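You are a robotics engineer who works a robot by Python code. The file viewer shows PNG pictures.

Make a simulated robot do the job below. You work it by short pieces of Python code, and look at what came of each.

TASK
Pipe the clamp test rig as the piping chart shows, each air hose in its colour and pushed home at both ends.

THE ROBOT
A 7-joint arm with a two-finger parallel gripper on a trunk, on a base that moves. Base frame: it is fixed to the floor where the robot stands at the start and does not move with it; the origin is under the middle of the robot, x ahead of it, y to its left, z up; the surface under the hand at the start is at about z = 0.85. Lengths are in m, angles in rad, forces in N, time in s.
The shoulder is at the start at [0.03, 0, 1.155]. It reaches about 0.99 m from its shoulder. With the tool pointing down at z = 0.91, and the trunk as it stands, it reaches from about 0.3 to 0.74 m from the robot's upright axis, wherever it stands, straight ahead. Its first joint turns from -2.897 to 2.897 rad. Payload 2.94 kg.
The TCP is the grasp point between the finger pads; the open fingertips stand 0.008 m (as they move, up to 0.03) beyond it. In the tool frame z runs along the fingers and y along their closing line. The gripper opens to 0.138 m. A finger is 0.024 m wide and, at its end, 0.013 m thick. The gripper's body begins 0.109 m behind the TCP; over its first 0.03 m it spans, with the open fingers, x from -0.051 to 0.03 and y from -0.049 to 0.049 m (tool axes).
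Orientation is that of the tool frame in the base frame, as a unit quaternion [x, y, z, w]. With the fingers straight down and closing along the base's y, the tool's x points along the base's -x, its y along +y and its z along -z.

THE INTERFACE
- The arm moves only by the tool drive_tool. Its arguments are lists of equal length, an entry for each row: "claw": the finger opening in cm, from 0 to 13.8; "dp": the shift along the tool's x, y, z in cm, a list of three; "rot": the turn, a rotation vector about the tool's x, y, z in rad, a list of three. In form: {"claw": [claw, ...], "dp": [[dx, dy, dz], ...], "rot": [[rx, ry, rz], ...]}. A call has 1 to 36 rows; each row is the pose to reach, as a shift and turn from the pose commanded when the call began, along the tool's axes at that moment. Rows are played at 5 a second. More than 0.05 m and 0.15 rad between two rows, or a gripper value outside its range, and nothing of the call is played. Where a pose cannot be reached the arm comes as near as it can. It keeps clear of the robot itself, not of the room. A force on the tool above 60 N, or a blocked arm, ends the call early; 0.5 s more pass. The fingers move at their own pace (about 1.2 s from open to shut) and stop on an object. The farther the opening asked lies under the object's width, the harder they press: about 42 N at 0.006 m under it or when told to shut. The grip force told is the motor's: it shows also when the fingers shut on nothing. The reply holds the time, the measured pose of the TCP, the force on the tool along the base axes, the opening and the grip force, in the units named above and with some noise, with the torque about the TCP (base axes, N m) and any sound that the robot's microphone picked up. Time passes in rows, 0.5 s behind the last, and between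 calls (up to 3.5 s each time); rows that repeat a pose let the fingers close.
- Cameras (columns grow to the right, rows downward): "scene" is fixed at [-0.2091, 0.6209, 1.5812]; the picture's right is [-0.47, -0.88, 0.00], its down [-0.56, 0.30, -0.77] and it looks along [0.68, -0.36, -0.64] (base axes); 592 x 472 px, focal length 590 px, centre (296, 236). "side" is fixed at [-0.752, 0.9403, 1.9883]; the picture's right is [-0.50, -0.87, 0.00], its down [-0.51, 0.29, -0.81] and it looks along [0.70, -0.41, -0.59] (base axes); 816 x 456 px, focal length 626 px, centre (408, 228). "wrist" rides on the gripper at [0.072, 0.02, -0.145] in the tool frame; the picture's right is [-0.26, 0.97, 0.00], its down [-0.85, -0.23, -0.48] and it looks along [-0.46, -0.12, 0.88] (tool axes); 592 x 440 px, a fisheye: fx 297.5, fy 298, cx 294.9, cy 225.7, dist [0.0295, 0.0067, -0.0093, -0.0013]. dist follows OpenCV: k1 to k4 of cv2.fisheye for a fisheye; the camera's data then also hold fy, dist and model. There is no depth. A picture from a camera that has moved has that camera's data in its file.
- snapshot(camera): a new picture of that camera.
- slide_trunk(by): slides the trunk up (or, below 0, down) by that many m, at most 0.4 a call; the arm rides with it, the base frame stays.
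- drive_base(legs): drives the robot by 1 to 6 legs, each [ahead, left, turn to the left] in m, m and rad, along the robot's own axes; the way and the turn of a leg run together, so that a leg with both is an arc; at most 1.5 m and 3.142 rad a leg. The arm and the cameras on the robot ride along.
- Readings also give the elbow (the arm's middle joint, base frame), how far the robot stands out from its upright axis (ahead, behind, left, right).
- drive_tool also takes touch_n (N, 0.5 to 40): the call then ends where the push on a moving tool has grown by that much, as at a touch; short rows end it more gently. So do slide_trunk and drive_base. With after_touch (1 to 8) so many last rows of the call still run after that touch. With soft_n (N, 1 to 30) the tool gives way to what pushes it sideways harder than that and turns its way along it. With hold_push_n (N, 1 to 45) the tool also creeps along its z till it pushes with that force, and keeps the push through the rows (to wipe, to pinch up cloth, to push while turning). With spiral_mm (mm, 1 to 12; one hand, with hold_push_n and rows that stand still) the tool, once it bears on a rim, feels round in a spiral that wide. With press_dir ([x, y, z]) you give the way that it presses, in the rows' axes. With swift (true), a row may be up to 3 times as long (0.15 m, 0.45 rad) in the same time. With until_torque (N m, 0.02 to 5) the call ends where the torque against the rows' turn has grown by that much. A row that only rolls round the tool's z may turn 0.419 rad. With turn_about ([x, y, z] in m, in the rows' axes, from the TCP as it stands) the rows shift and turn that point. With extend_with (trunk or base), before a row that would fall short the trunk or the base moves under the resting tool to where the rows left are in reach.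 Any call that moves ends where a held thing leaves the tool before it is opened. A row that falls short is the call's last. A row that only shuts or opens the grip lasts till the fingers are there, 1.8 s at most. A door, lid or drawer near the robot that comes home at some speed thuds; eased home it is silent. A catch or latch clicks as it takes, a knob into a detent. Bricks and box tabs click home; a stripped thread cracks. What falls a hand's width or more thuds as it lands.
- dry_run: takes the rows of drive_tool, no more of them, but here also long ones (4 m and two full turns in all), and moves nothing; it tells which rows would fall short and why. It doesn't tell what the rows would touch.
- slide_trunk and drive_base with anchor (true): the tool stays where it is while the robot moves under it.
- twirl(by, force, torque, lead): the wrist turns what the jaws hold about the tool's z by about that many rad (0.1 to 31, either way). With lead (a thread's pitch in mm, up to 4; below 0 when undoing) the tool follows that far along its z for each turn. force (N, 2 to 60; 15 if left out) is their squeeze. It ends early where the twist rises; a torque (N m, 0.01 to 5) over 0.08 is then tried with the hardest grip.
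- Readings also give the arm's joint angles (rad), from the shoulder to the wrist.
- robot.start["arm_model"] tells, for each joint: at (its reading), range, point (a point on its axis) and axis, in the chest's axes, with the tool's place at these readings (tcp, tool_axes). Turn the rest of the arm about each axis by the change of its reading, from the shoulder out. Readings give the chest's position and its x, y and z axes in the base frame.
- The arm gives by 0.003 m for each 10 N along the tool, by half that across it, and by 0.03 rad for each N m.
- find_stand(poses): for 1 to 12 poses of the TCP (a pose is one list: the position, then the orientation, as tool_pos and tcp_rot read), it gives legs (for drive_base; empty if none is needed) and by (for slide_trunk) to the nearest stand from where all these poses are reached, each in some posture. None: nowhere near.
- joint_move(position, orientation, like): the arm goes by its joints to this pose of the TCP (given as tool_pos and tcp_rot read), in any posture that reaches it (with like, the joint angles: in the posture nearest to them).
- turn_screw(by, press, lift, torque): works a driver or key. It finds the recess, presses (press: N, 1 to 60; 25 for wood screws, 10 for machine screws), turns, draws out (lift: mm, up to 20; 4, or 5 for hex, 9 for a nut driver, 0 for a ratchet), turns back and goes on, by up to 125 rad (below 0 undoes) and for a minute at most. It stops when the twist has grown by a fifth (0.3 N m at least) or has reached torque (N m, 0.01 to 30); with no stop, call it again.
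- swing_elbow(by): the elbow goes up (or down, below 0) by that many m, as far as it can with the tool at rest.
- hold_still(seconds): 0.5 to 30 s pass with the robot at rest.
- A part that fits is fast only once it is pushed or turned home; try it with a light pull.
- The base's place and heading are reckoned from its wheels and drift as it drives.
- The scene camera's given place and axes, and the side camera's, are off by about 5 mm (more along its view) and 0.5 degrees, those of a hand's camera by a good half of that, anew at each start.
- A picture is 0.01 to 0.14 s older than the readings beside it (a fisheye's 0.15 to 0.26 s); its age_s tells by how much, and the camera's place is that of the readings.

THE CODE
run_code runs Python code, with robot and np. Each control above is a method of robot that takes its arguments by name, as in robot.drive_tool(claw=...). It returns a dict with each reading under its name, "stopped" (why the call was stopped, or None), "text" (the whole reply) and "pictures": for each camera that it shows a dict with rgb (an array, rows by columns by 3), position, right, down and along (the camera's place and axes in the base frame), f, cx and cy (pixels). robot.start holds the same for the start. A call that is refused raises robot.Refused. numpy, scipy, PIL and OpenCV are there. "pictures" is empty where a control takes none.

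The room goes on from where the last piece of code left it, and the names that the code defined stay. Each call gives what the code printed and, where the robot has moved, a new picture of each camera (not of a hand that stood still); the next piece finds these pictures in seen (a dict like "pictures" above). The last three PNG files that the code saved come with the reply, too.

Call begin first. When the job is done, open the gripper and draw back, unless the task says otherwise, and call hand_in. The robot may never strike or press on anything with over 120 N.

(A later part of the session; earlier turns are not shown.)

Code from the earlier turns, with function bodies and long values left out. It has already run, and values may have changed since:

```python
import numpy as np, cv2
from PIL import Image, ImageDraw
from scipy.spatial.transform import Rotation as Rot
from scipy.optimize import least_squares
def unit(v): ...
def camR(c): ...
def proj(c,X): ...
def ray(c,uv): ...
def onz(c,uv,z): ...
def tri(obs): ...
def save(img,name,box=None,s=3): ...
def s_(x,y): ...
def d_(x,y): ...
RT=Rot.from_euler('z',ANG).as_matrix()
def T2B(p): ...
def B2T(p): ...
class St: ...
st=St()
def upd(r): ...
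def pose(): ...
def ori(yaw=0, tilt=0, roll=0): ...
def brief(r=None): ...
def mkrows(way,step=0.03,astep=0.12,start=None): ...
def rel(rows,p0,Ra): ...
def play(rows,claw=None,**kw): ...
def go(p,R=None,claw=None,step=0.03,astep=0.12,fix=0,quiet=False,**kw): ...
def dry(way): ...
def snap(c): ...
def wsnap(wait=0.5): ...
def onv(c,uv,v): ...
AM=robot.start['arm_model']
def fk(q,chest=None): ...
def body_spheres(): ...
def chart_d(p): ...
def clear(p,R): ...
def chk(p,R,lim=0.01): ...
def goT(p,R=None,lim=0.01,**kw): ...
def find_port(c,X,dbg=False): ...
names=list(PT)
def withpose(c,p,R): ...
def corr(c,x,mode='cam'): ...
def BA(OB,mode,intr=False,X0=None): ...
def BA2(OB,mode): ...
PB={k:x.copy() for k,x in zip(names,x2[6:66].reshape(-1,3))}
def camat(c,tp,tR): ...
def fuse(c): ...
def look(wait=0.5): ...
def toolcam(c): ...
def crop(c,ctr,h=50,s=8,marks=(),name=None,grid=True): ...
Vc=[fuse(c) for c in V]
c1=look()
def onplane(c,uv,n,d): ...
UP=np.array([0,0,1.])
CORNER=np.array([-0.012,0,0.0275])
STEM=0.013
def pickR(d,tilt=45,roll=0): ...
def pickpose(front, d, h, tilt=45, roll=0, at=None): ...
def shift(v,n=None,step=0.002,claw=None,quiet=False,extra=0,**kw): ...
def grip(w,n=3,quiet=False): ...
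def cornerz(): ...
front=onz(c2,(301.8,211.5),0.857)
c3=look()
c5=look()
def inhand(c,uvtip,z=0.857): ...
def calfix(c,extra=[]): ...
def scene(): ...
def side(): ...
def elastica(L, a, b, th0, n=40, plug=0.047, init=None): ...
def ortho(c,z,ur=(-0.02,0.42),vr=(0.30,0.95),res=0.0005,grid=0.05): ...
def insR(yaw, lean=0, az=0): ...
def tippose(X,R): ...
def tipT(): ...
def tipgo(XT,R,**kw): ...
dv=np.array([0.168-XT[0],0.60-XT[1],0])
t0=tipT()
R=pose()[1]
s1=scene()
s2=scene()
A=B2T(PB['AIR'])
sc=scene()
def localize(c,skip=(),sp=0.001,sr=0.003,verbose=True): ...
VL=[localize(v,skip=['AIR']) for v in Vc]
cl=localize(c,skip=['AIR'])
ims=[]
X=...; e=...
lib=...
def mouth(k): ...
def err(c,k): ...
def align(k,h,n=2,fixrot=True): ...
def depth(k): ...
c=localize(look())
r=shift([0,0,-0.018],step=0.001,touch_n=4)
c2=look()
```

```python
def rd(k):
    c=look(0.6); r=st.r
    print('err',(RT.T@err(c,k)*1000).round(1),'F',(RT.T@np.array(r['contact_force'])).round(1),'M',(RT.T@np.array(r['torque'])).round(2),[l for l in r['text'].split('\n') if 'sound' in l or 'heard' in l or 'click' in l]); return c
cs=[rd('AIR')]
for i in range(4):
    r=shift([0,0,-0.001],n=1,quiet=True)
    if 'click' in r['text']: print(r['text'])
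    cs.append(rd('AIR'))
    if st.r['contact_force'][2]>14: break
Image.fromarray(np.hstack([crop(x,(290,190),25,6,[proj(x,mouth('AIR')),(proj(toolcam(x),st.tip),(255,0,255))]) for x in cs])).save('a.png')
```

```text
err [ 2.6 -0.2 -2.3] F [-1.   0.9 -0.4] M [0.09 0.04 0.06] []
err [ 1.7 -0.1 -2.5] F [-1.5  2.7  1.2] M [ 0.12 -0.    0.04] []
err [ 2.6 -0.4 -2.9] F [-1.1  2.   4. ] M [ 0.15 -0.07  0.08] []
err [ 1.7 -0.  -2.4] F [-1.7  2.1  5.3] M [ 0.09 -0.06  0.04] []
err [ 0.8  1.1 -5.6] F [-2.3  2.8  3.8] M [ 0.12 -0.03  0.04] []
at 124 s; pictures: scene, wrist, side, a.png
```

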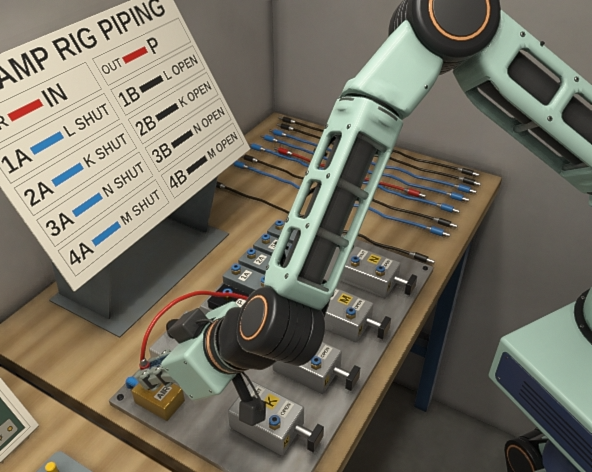

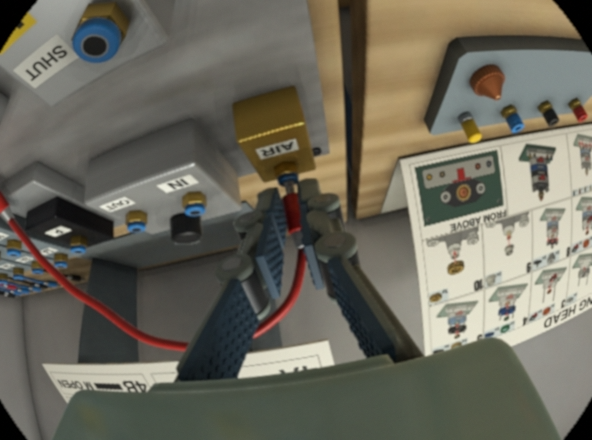

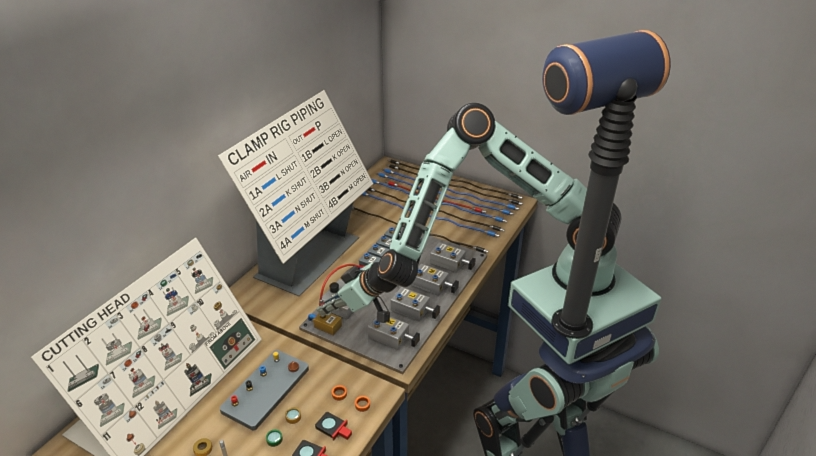

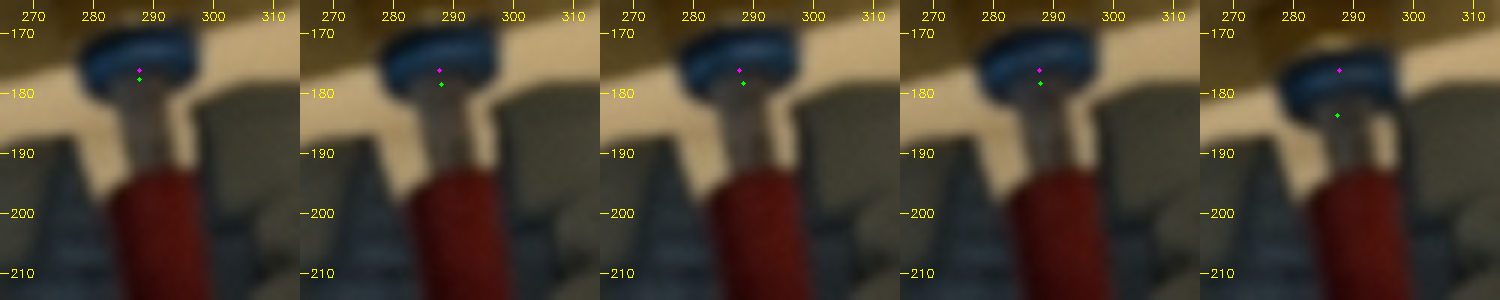

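```python
cs=[]
for i in range(10):
    F=np.array(st.r['contact_force'])
    r=shift([np.clip(F[0],-3,3)*0.00015,np.clip(F[1],-3,3)*0.00015,-0.0015],n=2,quiet=True)
    ex=[l for l in r['text'].split('\n') if l.split(':')[0] not in ('t','tool_pos','tcp_rot','contact_force','torque','width','grasp_force','joint angles','elbow','trunk travel left (down, up)','robot x, y, heading','stands out','chest position','chest axes',"joints allow a turn about the tool's z of")]
    if ex: print(ex)
    cs.append(rd('AIR'))
    if st.r['contact_force'][2]>16: break
Image.fromarray(np.hstack([crop(x,(290,200),25,5,[proj(x,mouth('AIR')),(proj(toolcam(x),st.tip),(255,0,255))]) for x in cs[-6:]])).save('a.png')
```

```text
err [ 1.1  0.5 -5.8] F [-2.   1.9  5.2] M [ 0.11 -0.02  0.05] []
err [ 0.8  1.5 -7.9] F [-1.1  2.6  4.2] M [ 0.09 -0.04  0.  ] []
err [ 1.5  1.5 -8.6] F [-0.9  0.5  5.1] M [ 0.06 -0.09  0.  ] []
err [ 0.7  1.2 -8.5] F [-0.9  0.1  6. ] M [ 0.02 -0.1  -0.01] []
err [ 0.8  1.1 -9.5] F [-1.2  0.   8.8] M [ 0.04 -0.19 -0.01] []
err [ 1.6  1.7 -9.3] F [ 1.   0.8 10.4] M [ 0.06 -0.27  0.02] []
err [  1.4   1.5 -10.1] F [-1.6 -0.7 12.6] M [ 0.02 -0.26 -0.02] []
err [  1.1   1.3 -10.7] F [ 0.5  0.3 13.6] M [ 0.01 -0.33  0.02] []
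err [  1.2   1.3 -12. ] F [-1.8 -0.7 16.1] M [ 0.01 -0.3   0.  ] []
at 134 s; pictures: scene, wrist, side, a.png
```

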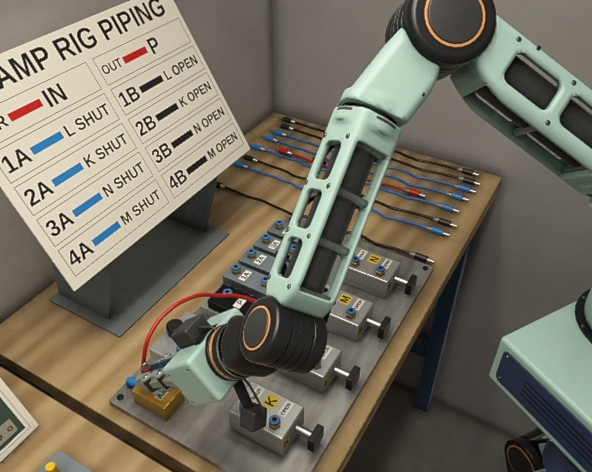

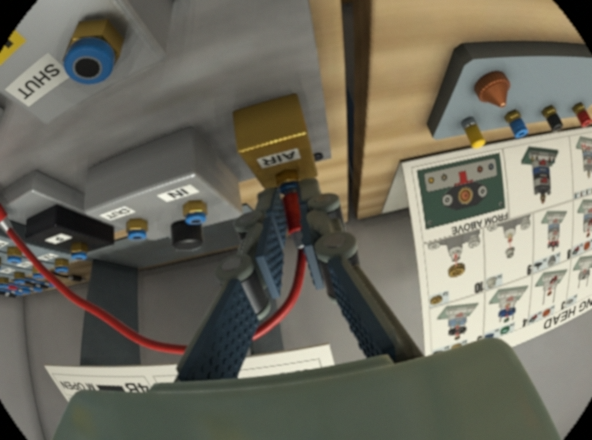

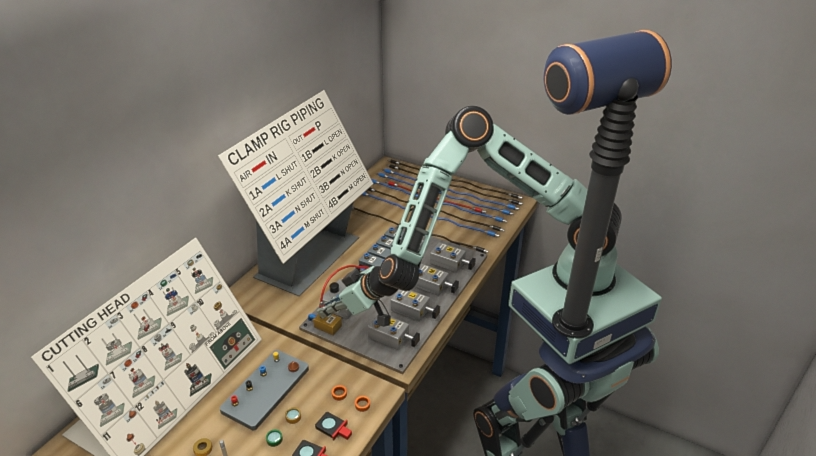

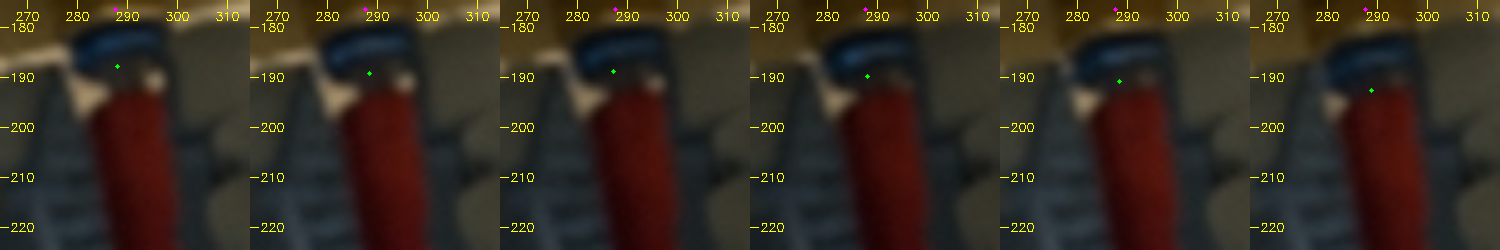

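```python
STD=('t','tool_pos','tcp_rot','contact_force','torque','width','grasp_force','joint angles','elbow','trunk travel left (down, up)','robot x, y, heading','stands out','chest position','chest axes',"joints allow a turn about the tool's z of",'mean force')
def extra(r): return [l for l in r['text'].split('\n') if l.split(':')[0] not in STD]
cs=[]
for i in range(8):
    F=np.array(st.r['contact_force'])
    r=shift([np.clip(F[0],-3,3)*0.0001,np.clip(F[1],-3,3)*0.0001,-0.0015],n=2,quiet=True)
    if extra(r): print(extra(r))
    cs.append(rd('AIR'))
    if st.r['contact_force'][2]>28: break
Image.fromarray(np.hstack([crop(x,(290,200),25,5,[proj(x,mouth('AIR')),(proj(toolcam(x),st.tip),(255,0,255))]) for x in cs[-6:]])).save('a.png')
```

```text
['heard: snap']
err [  0.7   1.2 -15.6] F [-1.  -0.3 11.8] M [ 0.02 -0.27 -0.03] []
err [  1.1   0.9 -14.9] F [-0.   0.5 14.8] M [-0.01 -0.3   0.  ] []
err [  1.1   2.  -14.9] F [ 0.1  0.5 18.4] M [ 0.03 -0.37  0.02] []
err [  1.6   1.1 -14.8] F [-1.3  0.2 19.4] M [ 0.05 -0.39  0.02] []
err [  1.6   1.  -14.9] F [-1.   0.1 22.8] M [ 0.04 -0.41 -0.03] []
err [  1.6   0.9 -15. ] F [-0.9 -0.  24.5] M [ 0.05 -0.44  0.01] []
err [  1.6   1.3 -15.7] F [-1.5  0.3 25.8] M [ 0.05 -0.43  0.01] []
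err [  1.5   1.4 -15.4] F [-2.  -1.5 28.9] M [ 0.01 -0.49  0.04] []
at 143 s; pictures: scene, wrist, side, a.png
```

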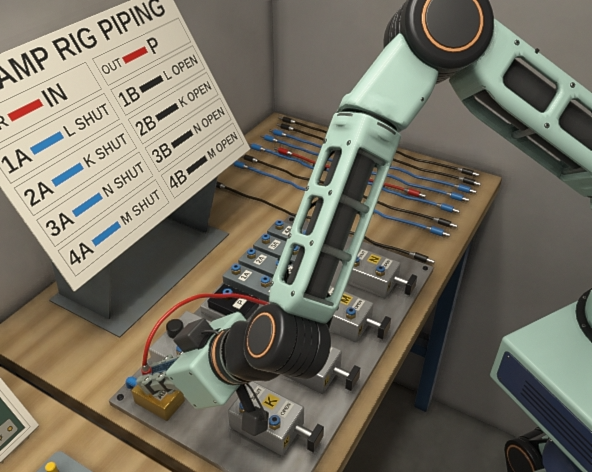

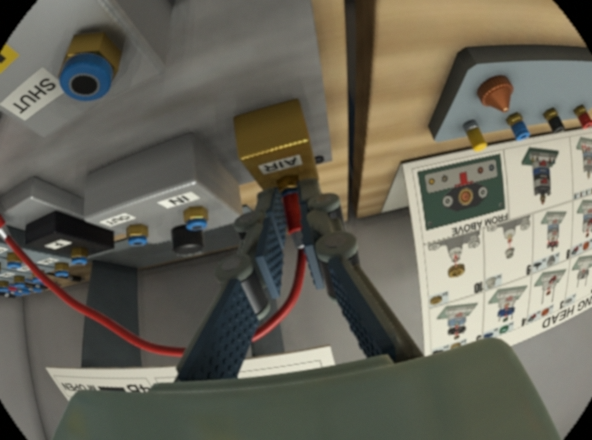

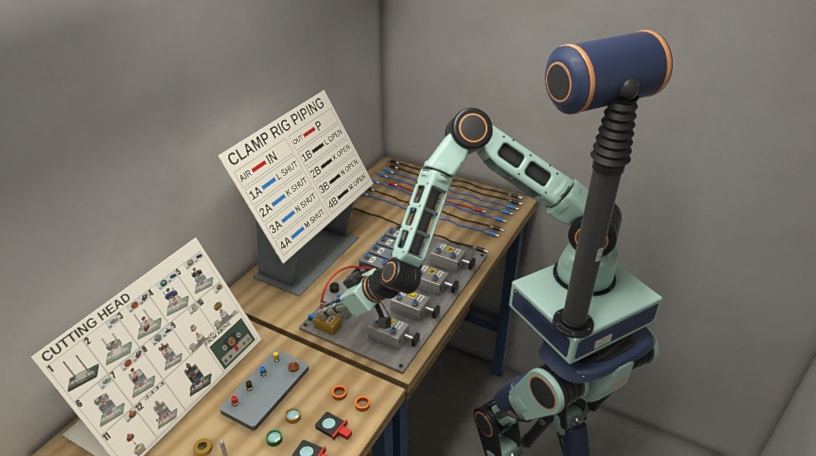

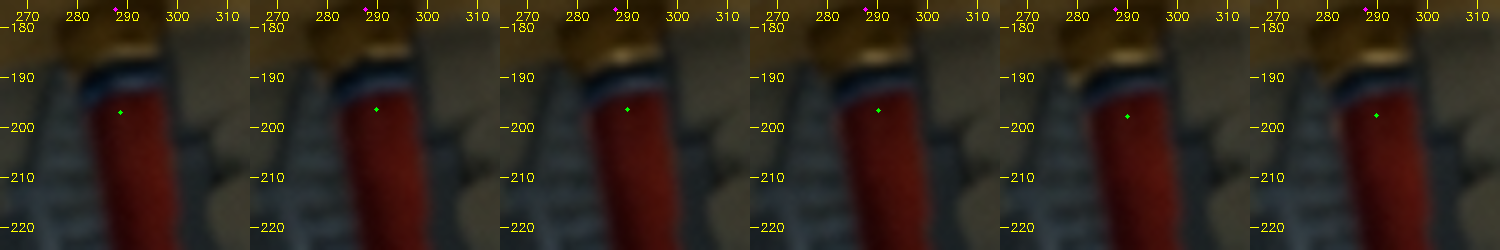

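```python
def Fz():
    r=upd(robot.hold_still(seconds=0.5)); return r['contact_force'][2]
shift([0,0,0.012],step=0.002,quiet=True); rd('AIR')
for i in range(8):
    shift([0,0,0.0015],n=1,quiet=True); rd('AIR')
    if extra(st.r): print(extra(st.r))
    if st.r['contact_force'][2]<-4: break
f=st.r['contact_force'][2]
shift([0,0,f*0.0005],n=2,quiet=True); rd('AIR')
grip(2.4)
z=pose()[1][:,2]
shift(-z*0.05,step=0.005)
c=look()
st.used.add('AIR')
crop(c,proj(c,mouth('AIR')),50,8,name='a.png');
```

```text
err [  1.6   1.2 -15.8] F [1.2 1.  8.5] M [ 0.02 -0.34  0.01] []
err [  1.    0.9 -14.9] F [0.8 1.9 4.9] M [-0.01 -0.29  0.02] []
err [  1.3   0.7 -15.1] F [0.1 1.6 3.6] M [ 0.04 -0.26  0.05] []
err [  0.6   1.2 -15.8] F [2.1 2.3 2.3] M [-0.02 -0.25  0.06] []
err [  0.8   0.6 -15.5] F [ 2.   2.3 -1.9] M [ 0.02 -0.19  0.04] []
err [  0.9   1.  -15.2] F [ 1.7  2.8 -3.8] M [ 0.06 -0.12  0.  ] []
err [  0.5   0.5 -15.6] F [ 3.3  2.1 -7.3] M [ 0.04 -0.06  0.06] []
err [  0.8   0.8 -15.8] F [ 1.9  0.4 -1.4] M [ 0.   -0.04  0.04] []
t 153.3 T [0.2429 0.8311 0.9272] zT [ 0.706  0.009 -0.708] F_T [-1.2  0.6  0.8] w 0.0236 g 0.0 q [-0.646, 0.937, 0.867, 1.927, 1.162, -1.045, -0.979]  
   >> mean force: [0.54, 0.17, -0.53] | joints allow a turn about the tool's z of: [4.712, -2.094]
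t 155.7 T [0.2068 0.831  0.9647] zT [ 0.706  0.009 -0.708] F_T [-0.4  0.3 -0.1] w 0.0236 g 0.1 q [-0.625, 0.836, 0.944, 2.021, 1.246, -1.082, -0.97]  
   >> joints allow a turn about the tool's z of: [4.712, -2.094]
at 156 s; pictures: scene, wrist, side, a.png
```

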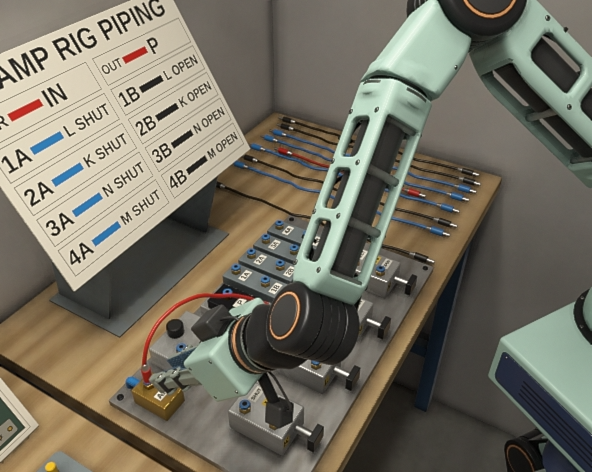

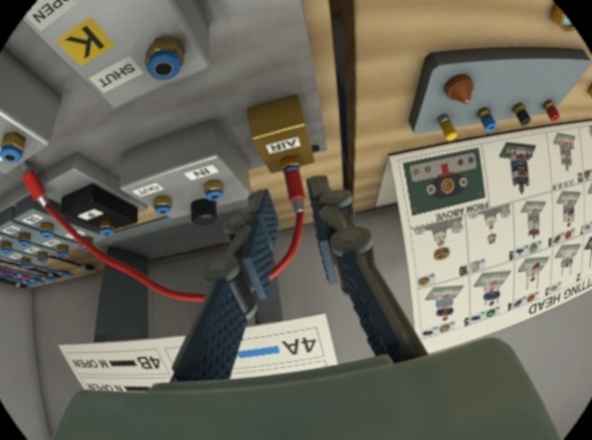

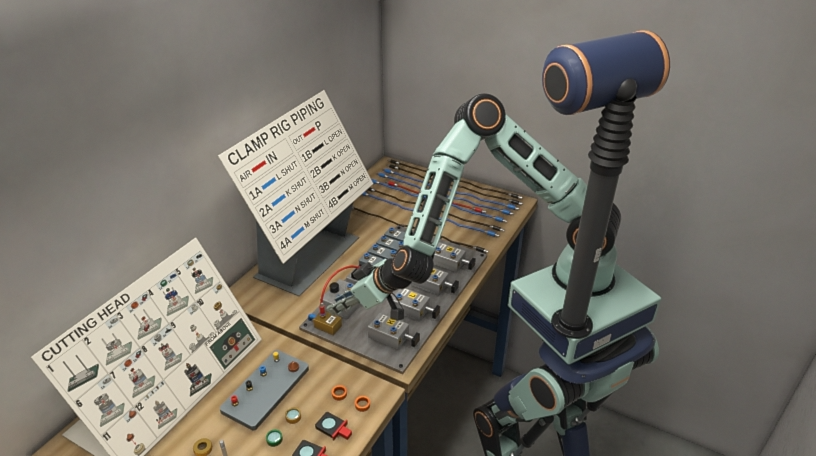

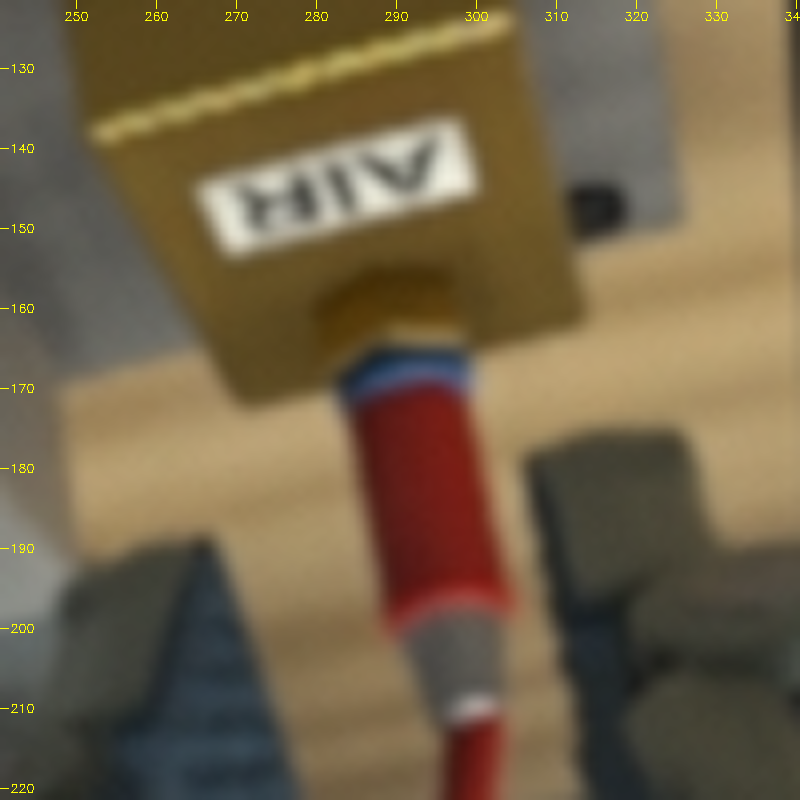

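```python
lib=r'''
QL=np.array(AM['range'])
def ik(p,R,q0,w=0.02):
    q0=np.array(q0,float)
    def res(q):
        a,b,_=fk(q); return np.concatenate([(a-p)*10,Rot.from_matrix(R.T@b).as_rotvec()*3,(q-q0)*w])
    s=least_squares(res,np.clip(q0,QL[:,0]+0.02,QL[:,1]-0.02),bounds=(QL[:,0]+0.01,QL[:,1]-0.01))
    return s.x,np.linalg.norm(s.fun[:6])
def lowest(p,R): return min((p+R@np.array(o))[2]-r for o,r in body_spheres())
def jpath(q1,n=12,show=True):
    q0=np.array(st.r['joint angles']); out=[]
    for t in np.linspace(0,1,n):
        p,R,_=fk(q0+(q1-q0)*t); out.append(list(B2T(p))+list(clear(p,R))+[lowest(p,R)])
    out=np.array(out)
    if show: print(out.round(3))
    return out
def jgo(pT,R,like):
    q,e=ik(T2B(pT),R,like)
    r=upd(robot.joint_move(position=list(map(float,T2B(pT))),orientation=list(map(float,Rot.from_matrix(R).as_quat())),like=list(map(float,q))))
    brief(r); return r
'''
open('lib13.py','w').write(lib); exec(lib)
goT([0.17,0.84,1.08],ori(0,45),step=0.015)
goT([0.15,0.80,1.15],ori(15,35),step=0.015)
q,e=ik(T2B([0.13,0.72,1.12]),ori(30,0),[-0.6,0.3,0.35,1.8,-0.1,1.0,0.1]); print(q,e); jpath(q)
```

```text
t 158.5 T [0.1701 0.8417 1.0778] zT [ 0.705  0.002 -0.709] F_T [ 0.3  1.  -1. ] w 0.0236 g 0.1 q [-0.538, 0.586, 1.148, 2.021, 1.574, -1.1, -1.169]  
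   >> joints allow a turn about the tool's z of: [4.189, -1.745]
t 160.2 T [0.149  0.7987 1.1515] zT [ 0.558  0.14  -0.818] F_T [-0.8  0.2 -0.6] w 0.0236 g 0.1 q [0.042, 0.489, 1.628, 2.028, 1.97, -0.948, -1.82]  
   >> joints allow a turn about the tool's z of: [5.061, -1.222]
[-0.6729  0.2776  0.414   1.7054 -0.1191  1.1834  0.048 ] 5.5679776176601703e-05
[[0.148 0.8   1.151 0.233 0.413 1.118]
 [0.191 0.84  1.174 0.209 0.369 1.144]
 [0.217 0.878 1.199 0.207 0.342 1.17 ]
 [0.226 0.914 1.219 0.222 0.334 1.191]
 [0.22  0.944 1.228 0.232 0.341 1.202]
 [0.204 0.962 1.225 0.243 0.355 1.199]
 [0.182 0.967 1.21  0.249 0.37  1.182]
 [0.161 0.953 1.185 0.248 0.386 1.155]
 [0.144 0.92  1.156 0.241 0.394 1.125]
 [0.134 0.867 1.131 0.236 0.395 1.098]
 [0.13  0.799 1.117 0.236 0.393 1.082]
 [0.13  0.72  1.12  0.244 0.391 1.085]]
at 160 s; pictures: scene, wrist, side
```

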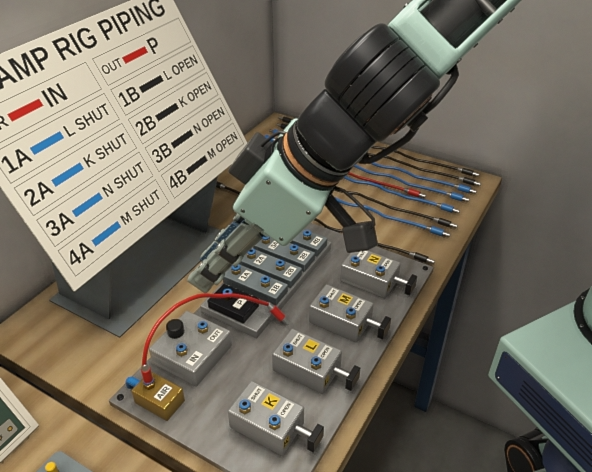

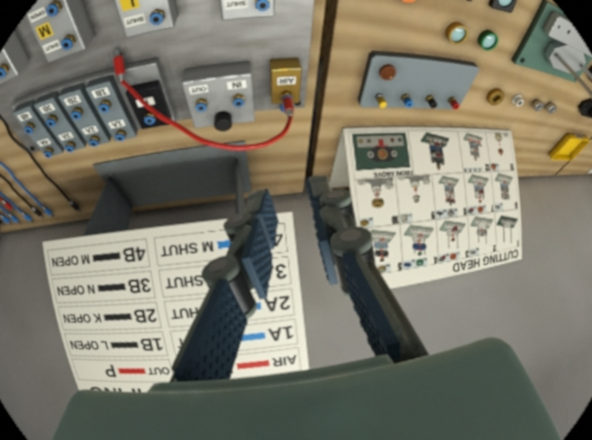

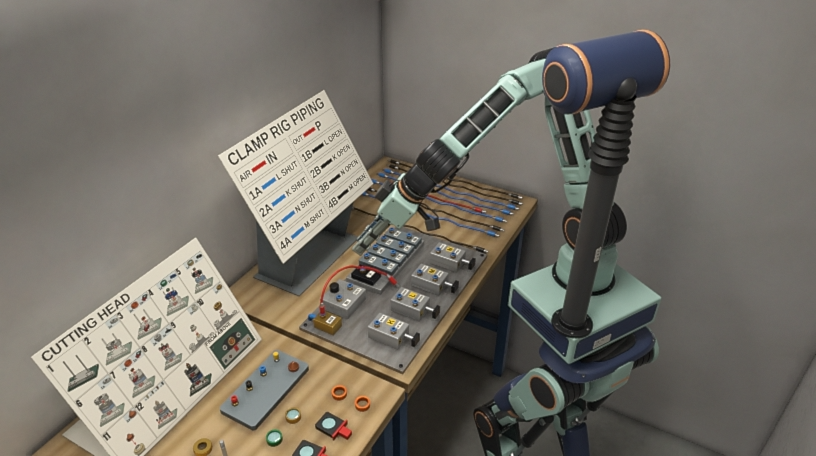

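```python
jgo([0.13,0.72,1.12],ori(30,0),q)
goT([0.17,0.66,1.03],ori(45,0),quiet=True); ca=localize(look())
goT([0.16,0.60,0.98],ori(10,20),quiet=False); cb=localize(look())
sc=scene()
X0=onz(sc,(278,314),0.88)
print(B2T(X0))
Image.fromarray(np.hstack([crop(x,proj(x,X0),h,s) for x,h,s in ((ca,40,7),(cb,40,7),(sc,20,14))])).save('a.png')
```

```text
t 163.6 T [0.1291 0.7195 1.1188] zT [ 0.004 -0.    -1.   ] F_T [ 0.5  0.  -0.2] w 0.0236 g 0.0 q [-0.642, 0.278, 0.452, 1.712, -0.131, 1.178, 0.061]  
loc [ 0.3 -0.2  0.1] [-1.7  1.4 -0.6] Ns:0.2 Mo:0.2 Ko:0.0 Ks:0.1 4B:0.1 4A:0.1 3B:0.3 3A:0.1 2B:0.2 2A:0.2 1B:0.2 1A:0.3 OUT:0.1
t 166.9 T [0.1594 0.5998 0.9796] zT [ 0.333  0.061 -0.941] F_T [0.  0.4 0.4] w 0.0236 g 0.1 q [-0.546, 0.253, 0.225, 2.253, -0.223, 0.302, 0.239]  
   >> joints allow a turn about the tool's z of: [4.014, -4.189]
loc [-0.  -0.7  0.1] [-0.1 -0.7 -0.2] No:0.2 Ns:0.1 Mo:0.1 Ms:0.1 Lo:0.1 Ls:0.2 Ko:0.2 Ks:0.1 4B:0.1 3B:0.1 OUT:0.2
[0.1856 0.6177 0.88  ]
at 167 s; pictures: scene, wrist, side, a.png
```

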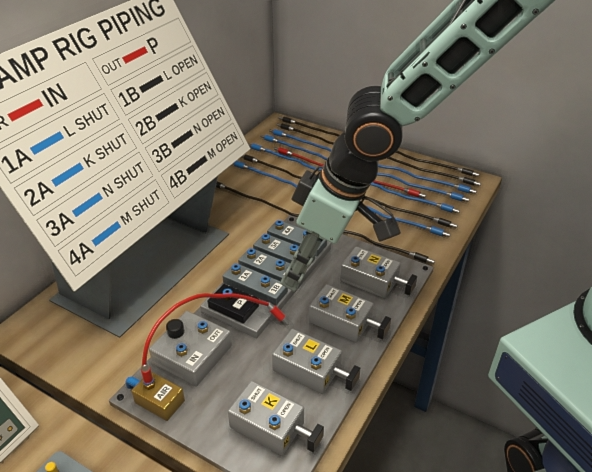

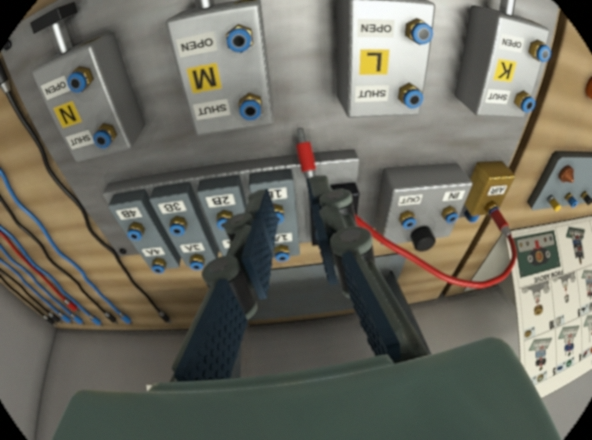

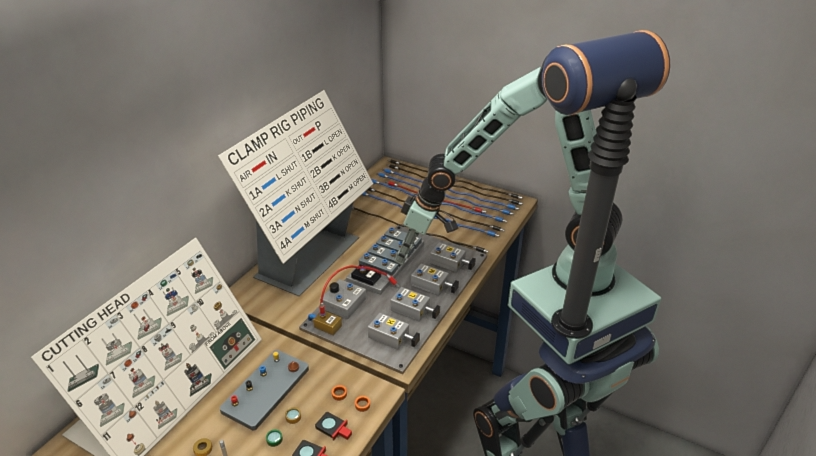

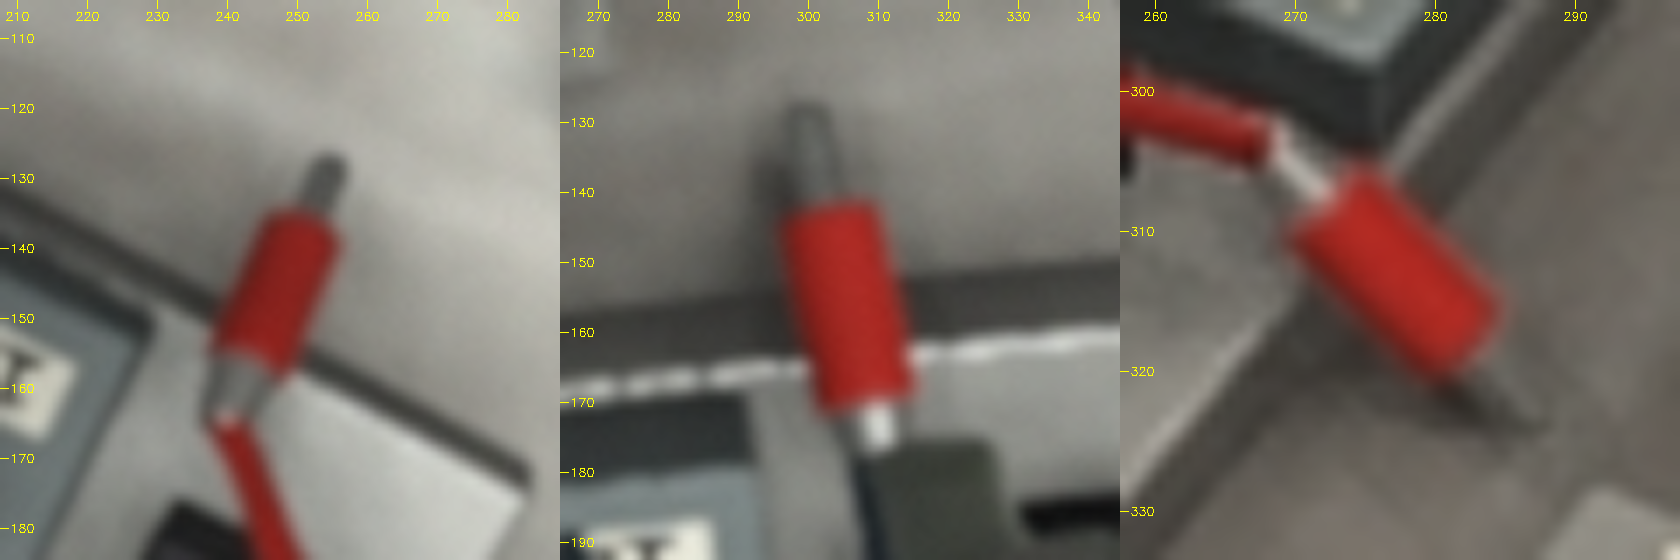

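```python
lib=r'''
from scipy.optimize import minimize
def cmask(rgb,col):
    im=rgb.astype(np.float32); R_,G_,B_=im[...,0],im[...,1],im[...,2]; s=R_+G_+B_+12
    if col=='red': return np.clip(((R_-G_)/s-0.10)/0.22,0,1)
    if col=='blue': return np.clip(((B_-R_)/s-0.0)/0.30,0,1)
    if col=='black':
        return np.clip((95-R_)/55,0,1)*np.clip((0.14-(B_-R_)/s)/0.06,0,1)
def frame(d):
    a=unit(np.cross(d,[0.3,0.1,1.0] if abs(d[2])<0.9 else [1,0,0])); return a,np.cross(d,a)
TH=np.linspace(0,2*np.pi,24,endpoint=False)
def rim(P0,d,r):
    a,b=frame(d); return P0+r*(np.outer(np.cos(TH),a)+np.outer(np.sin(TH),b))
def hullpts(c,ctr,d,r=0.006,L=0.024):
    uv=proj(c,np.vstack([rim(ctr+d*L/2,d,r),rim(ctr-d*L/2,d,r)]))
    return cv2.convexHull(uv.astype(np.float32))[:,0]
def sdist(poly,pts):
    e=np.roll(poly,-1,0)-poly; l=np.linalg.norm(e,axis=1); k=l>1e-4; n=np.stack([e[:,1],-e[:,0]],1)[k]/l[k,None]; p=poly[k]
    if ((poly.mean(0)-p)*n).sum(1).mean()>0: n=-n
    return (pts@n.T-(p*n).sum(1)).max(1)
def fit_sleeve(cs,col,ctr,d,flat=None,dims=False,iters=2,r=0.006,L=0.024,pr=None):
    ms=[cmask(c['rgb'],col) for c in cs]; d=unit(d)
    for it in range(iters):
        a,b=frame(d); dat=[]
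        for c,m in zip(cs,ms):
            h=hullpts(c,ctr,d,r,L); lo=np.floor(h.min(0)-6).astype(int); hi=np.ceil(h.max(0)+6).astype(int)
            lo=np.maximum(lo,0); hi=np.minimum(hi,[m.shape[1]-1,m.shape[0]-1])
            X,Y=np.meshgrid(np.arange(lo[0],hi[0]+1),np.arange(lo[1],hi[1]+1)); pts=np.stack([X.ravel(),Y.ravel()],1).astype(float)
            k=sdist(h,pts)<(4 if it==0 else 2.5); dat.append((pts[k],m[Y.ravel()[k],X.ravel()[k]]))
        def unp(x):
            C=ctr+x[:3]*1e-3; D_=unit(d+(a*x[3]+b*x[4])*0.05)
            if flat is not None: C[2]=flat; D_[2]=0; D_=unit(D_)
            return (C,D_,r+x[5]*1e-3,L+x[6]*1e-3) if dims else (C,D_,r,L)
        def res(x):
            C,D_,r_,L_=unp(x); o=[x*0.01]
            for c,(pts,val) in zip(cs,dat):
                o.append(1/(1+np.exp(np.clip(sdist(hullpts(c,C,D_,r_,L_),pts)/0.5,-30,30)))-val)
            return np.concatenate(o)
        s=least_squares(res,np.zeros(7 if dims else 5),diff_step=None,jac=lambda x:np.stack([(res(x+0.05*e)-res(x-0.05*e))/0.1 for e in np.eye(len(x))],1),max_nfev=25)
        ctr,d,r,L=unp(s.x)
    return ctr,d,r,L,float(np.sqrt(np.mean(s.fun**2)))
def showfit(cs,ctr,d,name='a.png',px=420):
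    ims=[]
    for c in cs:
        dist=np.linalg.norm(ctr-c['position']); h=max(12,int(c['f']*0.032/dist)); s=px/(2*h)
        q=proj(c,ctr); x0=int(round(q[0]))-h; y0=int(round(q[1]))-h
        im=crop(c,q,h,s,[proj(c,ctr+d*(0.012+STEM))],grid=False)
        hp=hullpts(c,ctr,d); cv2.polylines(im,[(((hp-[x0,y0])+.5)*s).astype(np.int32)],True,(0,255,0),1)
        ims.append(cv2.resize(im,(px,px)))
    im=np.hstack(ims)
    if name: Image.fromarray(im).save(name)
    return im
'''
open('lib14.py','w').write(lib); exec(lib)
Xa,_=tri([(ca,(251,137)),(cb,(303,143)),(sc,(282,318))]); Xb,_=tri([(ca,(243,156)),(cb,(308,170)),(sc,(273,308))])
print(B2T(Xa),B2T(Xb))
for dims in (True,False):
    ctr,d,r_,L_,e=fit_sleeve([ca,cb,sc],'red',(Xa+Xb)/2,Xa-Xb,dims=dims); print(B2T(ctr),RT.T@d,r_,L_,e,'tip',B2T(ctr+d*0.025))
showfit([ca,cb,sc],ctr,d);
```

```text
[0.1784 0.6167 0.8738] [0.1947 0.6185 0.8906]
[0.1864 0.6176 0.882 ] [-0.482  -0.096  -0.8709] 0.006176585485287342 0.021126436252150094 0.15814615761573309 tip [0.1744 0.6152 0.8602]
[0.1872 0.6177 0.8814] [-0.7804 -0.1001 -0.6172] 0.006 0.024 0.20841122810368012 tip [0.1677 0.6152 0.866 ]
at 167 s; pictures: a.png
```

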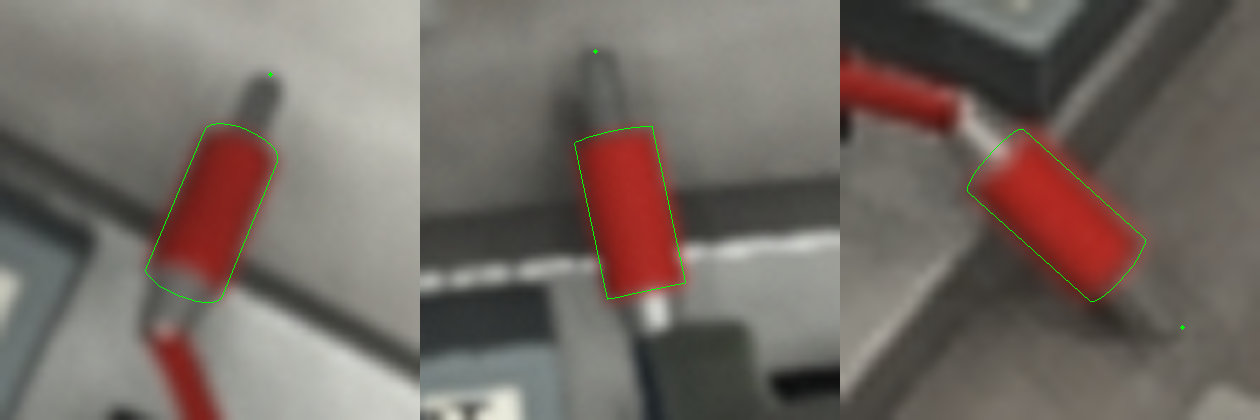

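```python
lib=r'''
def sig(x,w=0.5): return 1/(1+np.exp(np.clip(x/w,-30,30)))
def hull2(c,A,ra,B,rb,d):
    return cv2.convexHull(proj(c,np.vstack([rim(A,d,ra),rim(B,d,rb)])).astype(np.float32))[:,0]
def model(c,C,D_,r,L,pts):
    m=sig(sdist(hullpts(c,C,D_,r,L),pts))
    if (c['position']-(C-D_*L/2))@D_<0:
        m=m*(1-sig(sdist(hull2(c,C-D_*L/2,r*0.93,C-D_*(L/2+0.010),0.0035,D_),pts)))
    elif (c['position']-(C+D_*L/2))@D_>0:
        m=m*(1-sig(sdist(hull2(c,C+D_*L/2,0.003,C+D_*(L/2+0.013),0.003,D_),pts)))
    return m
def fit_sleeve(cs,col,ctr,d,flat=None,dims=False,iters=2,r=0.0061,L=0.024,ex=None):
    ms=[cmask(c['rgb'],col) for c in cs]; d=unit(d)
    for it in range(iters):
        a,b=frame(d); dat=[]
        for c,m in zip(cs,ms):
            h=hullpts(c,ctr,d,r,L); lo=np.floor(h.min(0)-6).astype(int); hi=np.ceil(h.max(0)+6).astype(int)
            lo=np.maximum(lo,0); hi=np.minimum(hi,[m.shape[1]-1,m.shape[0]-1])
            X,Y=np.meshgrid(np.arange(lo[0],hi[0]+1),np.arange(lo[1],hi[1]+1)); pts=np.stack([X.ravel(),Y.ravel()],1).astype(float)
            k=sdist(h,pts)<(4 if it<iters-1 else 2.5); dat.append((pts[k],m[Y.ravel()[k],X.ravel()[k]]))
        def unp(x):
            C=ctr+x[:3]*1e-3; D_=unit(d+(a*x[3]+b*x[4])*0.05)
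            if flat is not None: C[2]=flat; D_[2]=0; D_=unit(D_)
            return (C,D_,r+x[5]*1e-3,L+x[6]*1e-3) if dims else (C,D_,r,L)
        def res(x):
            C,D_,r_,L_=unp(x); o=[x*0.01]
            for c,(pts,val) in zip(cs,dat): o.append(model(c,C,D_,r_,L_,pts)-val)
            if ex: o.append(ex(C,D_))
            return np.concatenate(o)
        s=least_squares(res,np.zeros(7 if dims else 5),jac=lambda x:np.stack([(res(x+0.05*e)-res(x-0.05*e))/0.1 for e in np.eye(len(x))],1),max_nfev=25)
        ctr,d,r,L=unp(s.x)
    return ctr,d,r,L,float(np.sqrt(np.mean(s.fun**2)))
'''
open('lib15.py','w').write(lib); exec(lib)
for dims in (True,False):
  for cs in ([ca,cb,sc],[ca,cb]):
    ctr,d,r_,L_,e=fit_sleeve(cs,'red',(Xa+Xb)/2,Xa-Xb,dims=dims); print(B2T(ctr),RT.T@d,r_,L_,e,'tip',B2T(ctr+d*0.025))
print('tip tri',B2T(tri([(ca,(254.7,128)),(cb,(299.8,127.3))])[0]))
print('flat check',fit_sleeve([c1,c3,Vc[15]],'red',front-0.012*unit(RT@[-1,0.05,0]),RT@[-1,0.05,0],dims=True))
showfit([ca,cb,sc],ctr,d);
```

```text
[0.188  0.6178 0.8818] [-0.6956 -0.101  -0.7113] 0.006118060288275052 0.02399959361483306 0.1202844118142958 tip [0.1707 0.6152 0.864 ]
[0.1884 0.6178 0.8813] [-0.6913 -0.1008 -0.7155] 0.0060872007875919605 0.024050860310760192 0.11705841123572203 tip [0.1711 0.6153 0.8634]
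[0.188  0.6178 0.8818] [-0.6958 -0.101  -0.7111] 0.0061 0.024 0.12058155331094138 tip [0.1706 0.6152 0.864 ]
[0.1884 0.6178 0.8812] [-0.6943 -0.1017 -0.7125] 0.0061 0.024 0.1171928603689848 tip [0.171  0.6153 0.8634]
tip tri [0.1704 0.6155 0.8611]
flat check (array([0.4494, 0.0021, 0.8566]), array([-0.886 , -0.4569,  0.0786]), np.float64(0.0063483611826863845), np.float64(0.023092552509270912), 0.10599103094782591)
at 167 s; pictures: a.png
```

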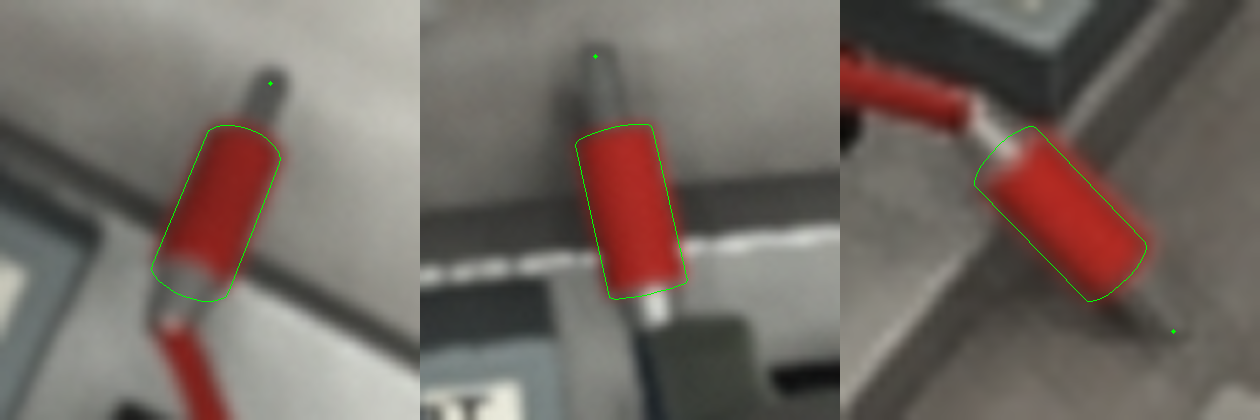

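```python
ctr,d,_,_,e=fit_sleeve([ca,cb,sc],'red',ctr,d)
p,R=pickpose(ctr+d*0.012,d,-0.0055)
print(B2T(p),RT.T@R, B2T(p+R@CORNER))
goT(B2T(p)+[0,0,0.07],R,claw=2.2,quiet=True)
goT(B2T(p)+[0,0,0.028],R,step=0.01)
cc=localize(look())
ctr2,d2,_,_,e=fit_sleeve([ca,cb,cc],'red',ctr,d); print(B2T(ctr2),RT.T@d2,e)
print('in tool',cc['tR'].T@(ctr2-cc['tp']),cc['tR'].T@d2)
showfit([cc],ctr2,d2,px=600);
```

```text
[0.1813 0.6168 0.9068] [[-0.9896 -0.1437  0.0055]
 [-0.1437  0.9896  0.0008]
 [-0.0056  0.     -1.    ]] [0.1933 0.6185 0.8794]
t 170.0 T [0.1812 0.6166 0.9353] zT [ 0.007  0.005 -1.   ] F_T [-0.8 -0.3  0.1] w 0.0218 g 0.0 q [-0.595, 0.553, 0.22, 1.878, -0.169, 0.721, 0.218]  
   >> joints allow a turn about the tool's z of: [3.84, -4.014]
loc [-0.4 -0.8 -0.8] [0.  1.5 0.1] No:0.2 Ns:0.0 Mo:0.1 Ms:0.1 Ls:0.3 Ko:0.1 Ks:0.2 4B:0.2 3B:0.3 2B:0.5 P:0.5 OUT:0.1 IN:0.4
[0.1885 0.6177 0.8811] [-0.6837 -0.1024 -0.7225] 0.11038363264563371
in tool [-0.0081  0.0007  0.054 ] [ 0.6965 -0.0056  0.7175]
at 170 s; pictures: scene, wrist, side, a.png
```

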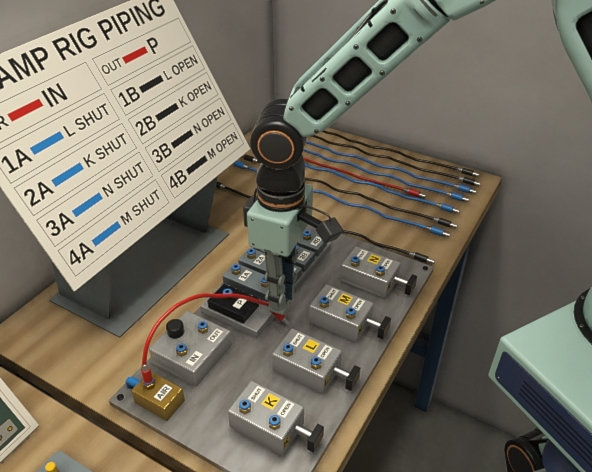

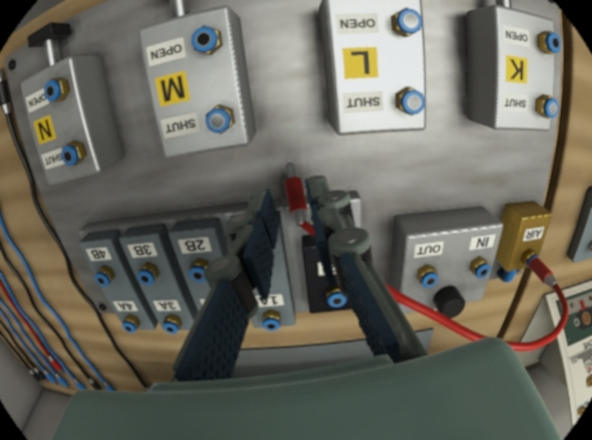

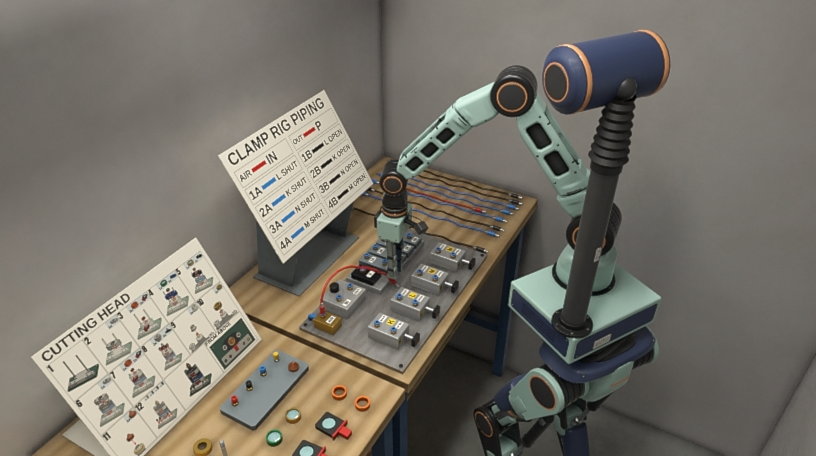

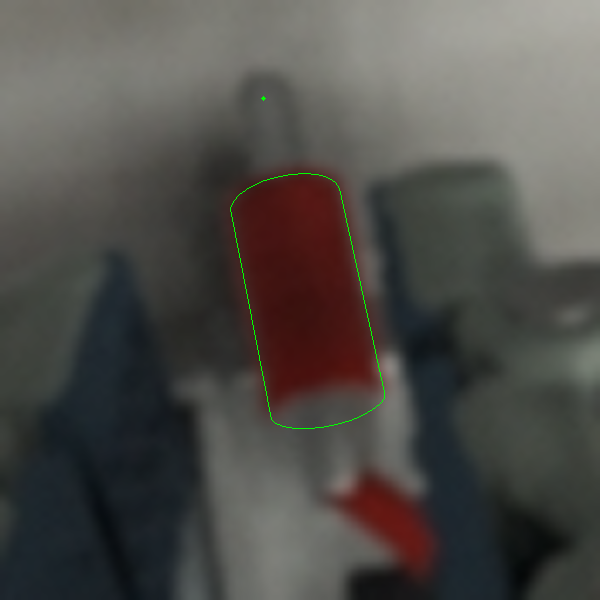

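```python
WANT=CORNER+0.0055*np.array([.7071,0,-.7071])+0.002*np.array([.7071,0,.7071])
v=ctr2-(cc['tp']+cc['tR']@WANT)
shift([v[0],v[1],0],n=2,quiet=True)
r=shift([0,0,v[2]],step=0.002,touch_n=3)
cd=localize(look())
print('in tool',cd['tR'].T@(ctr2-cd['tp']),cd['tR'].T@d2)
if not r['stopped']:
    grip(0,4)
    ce=localize(look())
    Image.fromarray(np.hstack([crop(c,(295,215),45,6) for c in (c5,cd,ce)])).save('a.png')
    tc=toolcam(cd)
    print('ref ctr',st.tip-st.ax*0.0265)
```

```text
t 174.7 T [0.1811 0.6158 0.9095] zT [ 0.007  0.005 -1.   ] F_T [-0.1  0.6  0. ] w 0.0218 g 0.0 q [-0.606, 0.604, 0.206, 1.88, -0.185, 0.668, 0.229] STOP stopped in row 15: the force on the tool changed by as much as was asked; the commanded pose now lies on the row's line, as far along as the tool got
   >> joints allow a turn about the tool's z of: [3.84, -4.014] | stopped in row 15: the force on the tool changed by as much as was asked; the commanded pose now lies on the row's line, as far along as the tool got
loc [ 0.8 -0.3  0.4] [-0.9  1.3 -0.2] No:0.2 Ns:0.1 Ms:0.1 Ls:0.0 4B:0.2 3B:0.1 2B:0.2 P:0.4 OUT:0.1 IN:0.3
in tool [-0.0065  0.0011  0.0287] [ 0.6965 -0.0054  0.7175]
at 175 s; pictures: scene, wrist, side
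```

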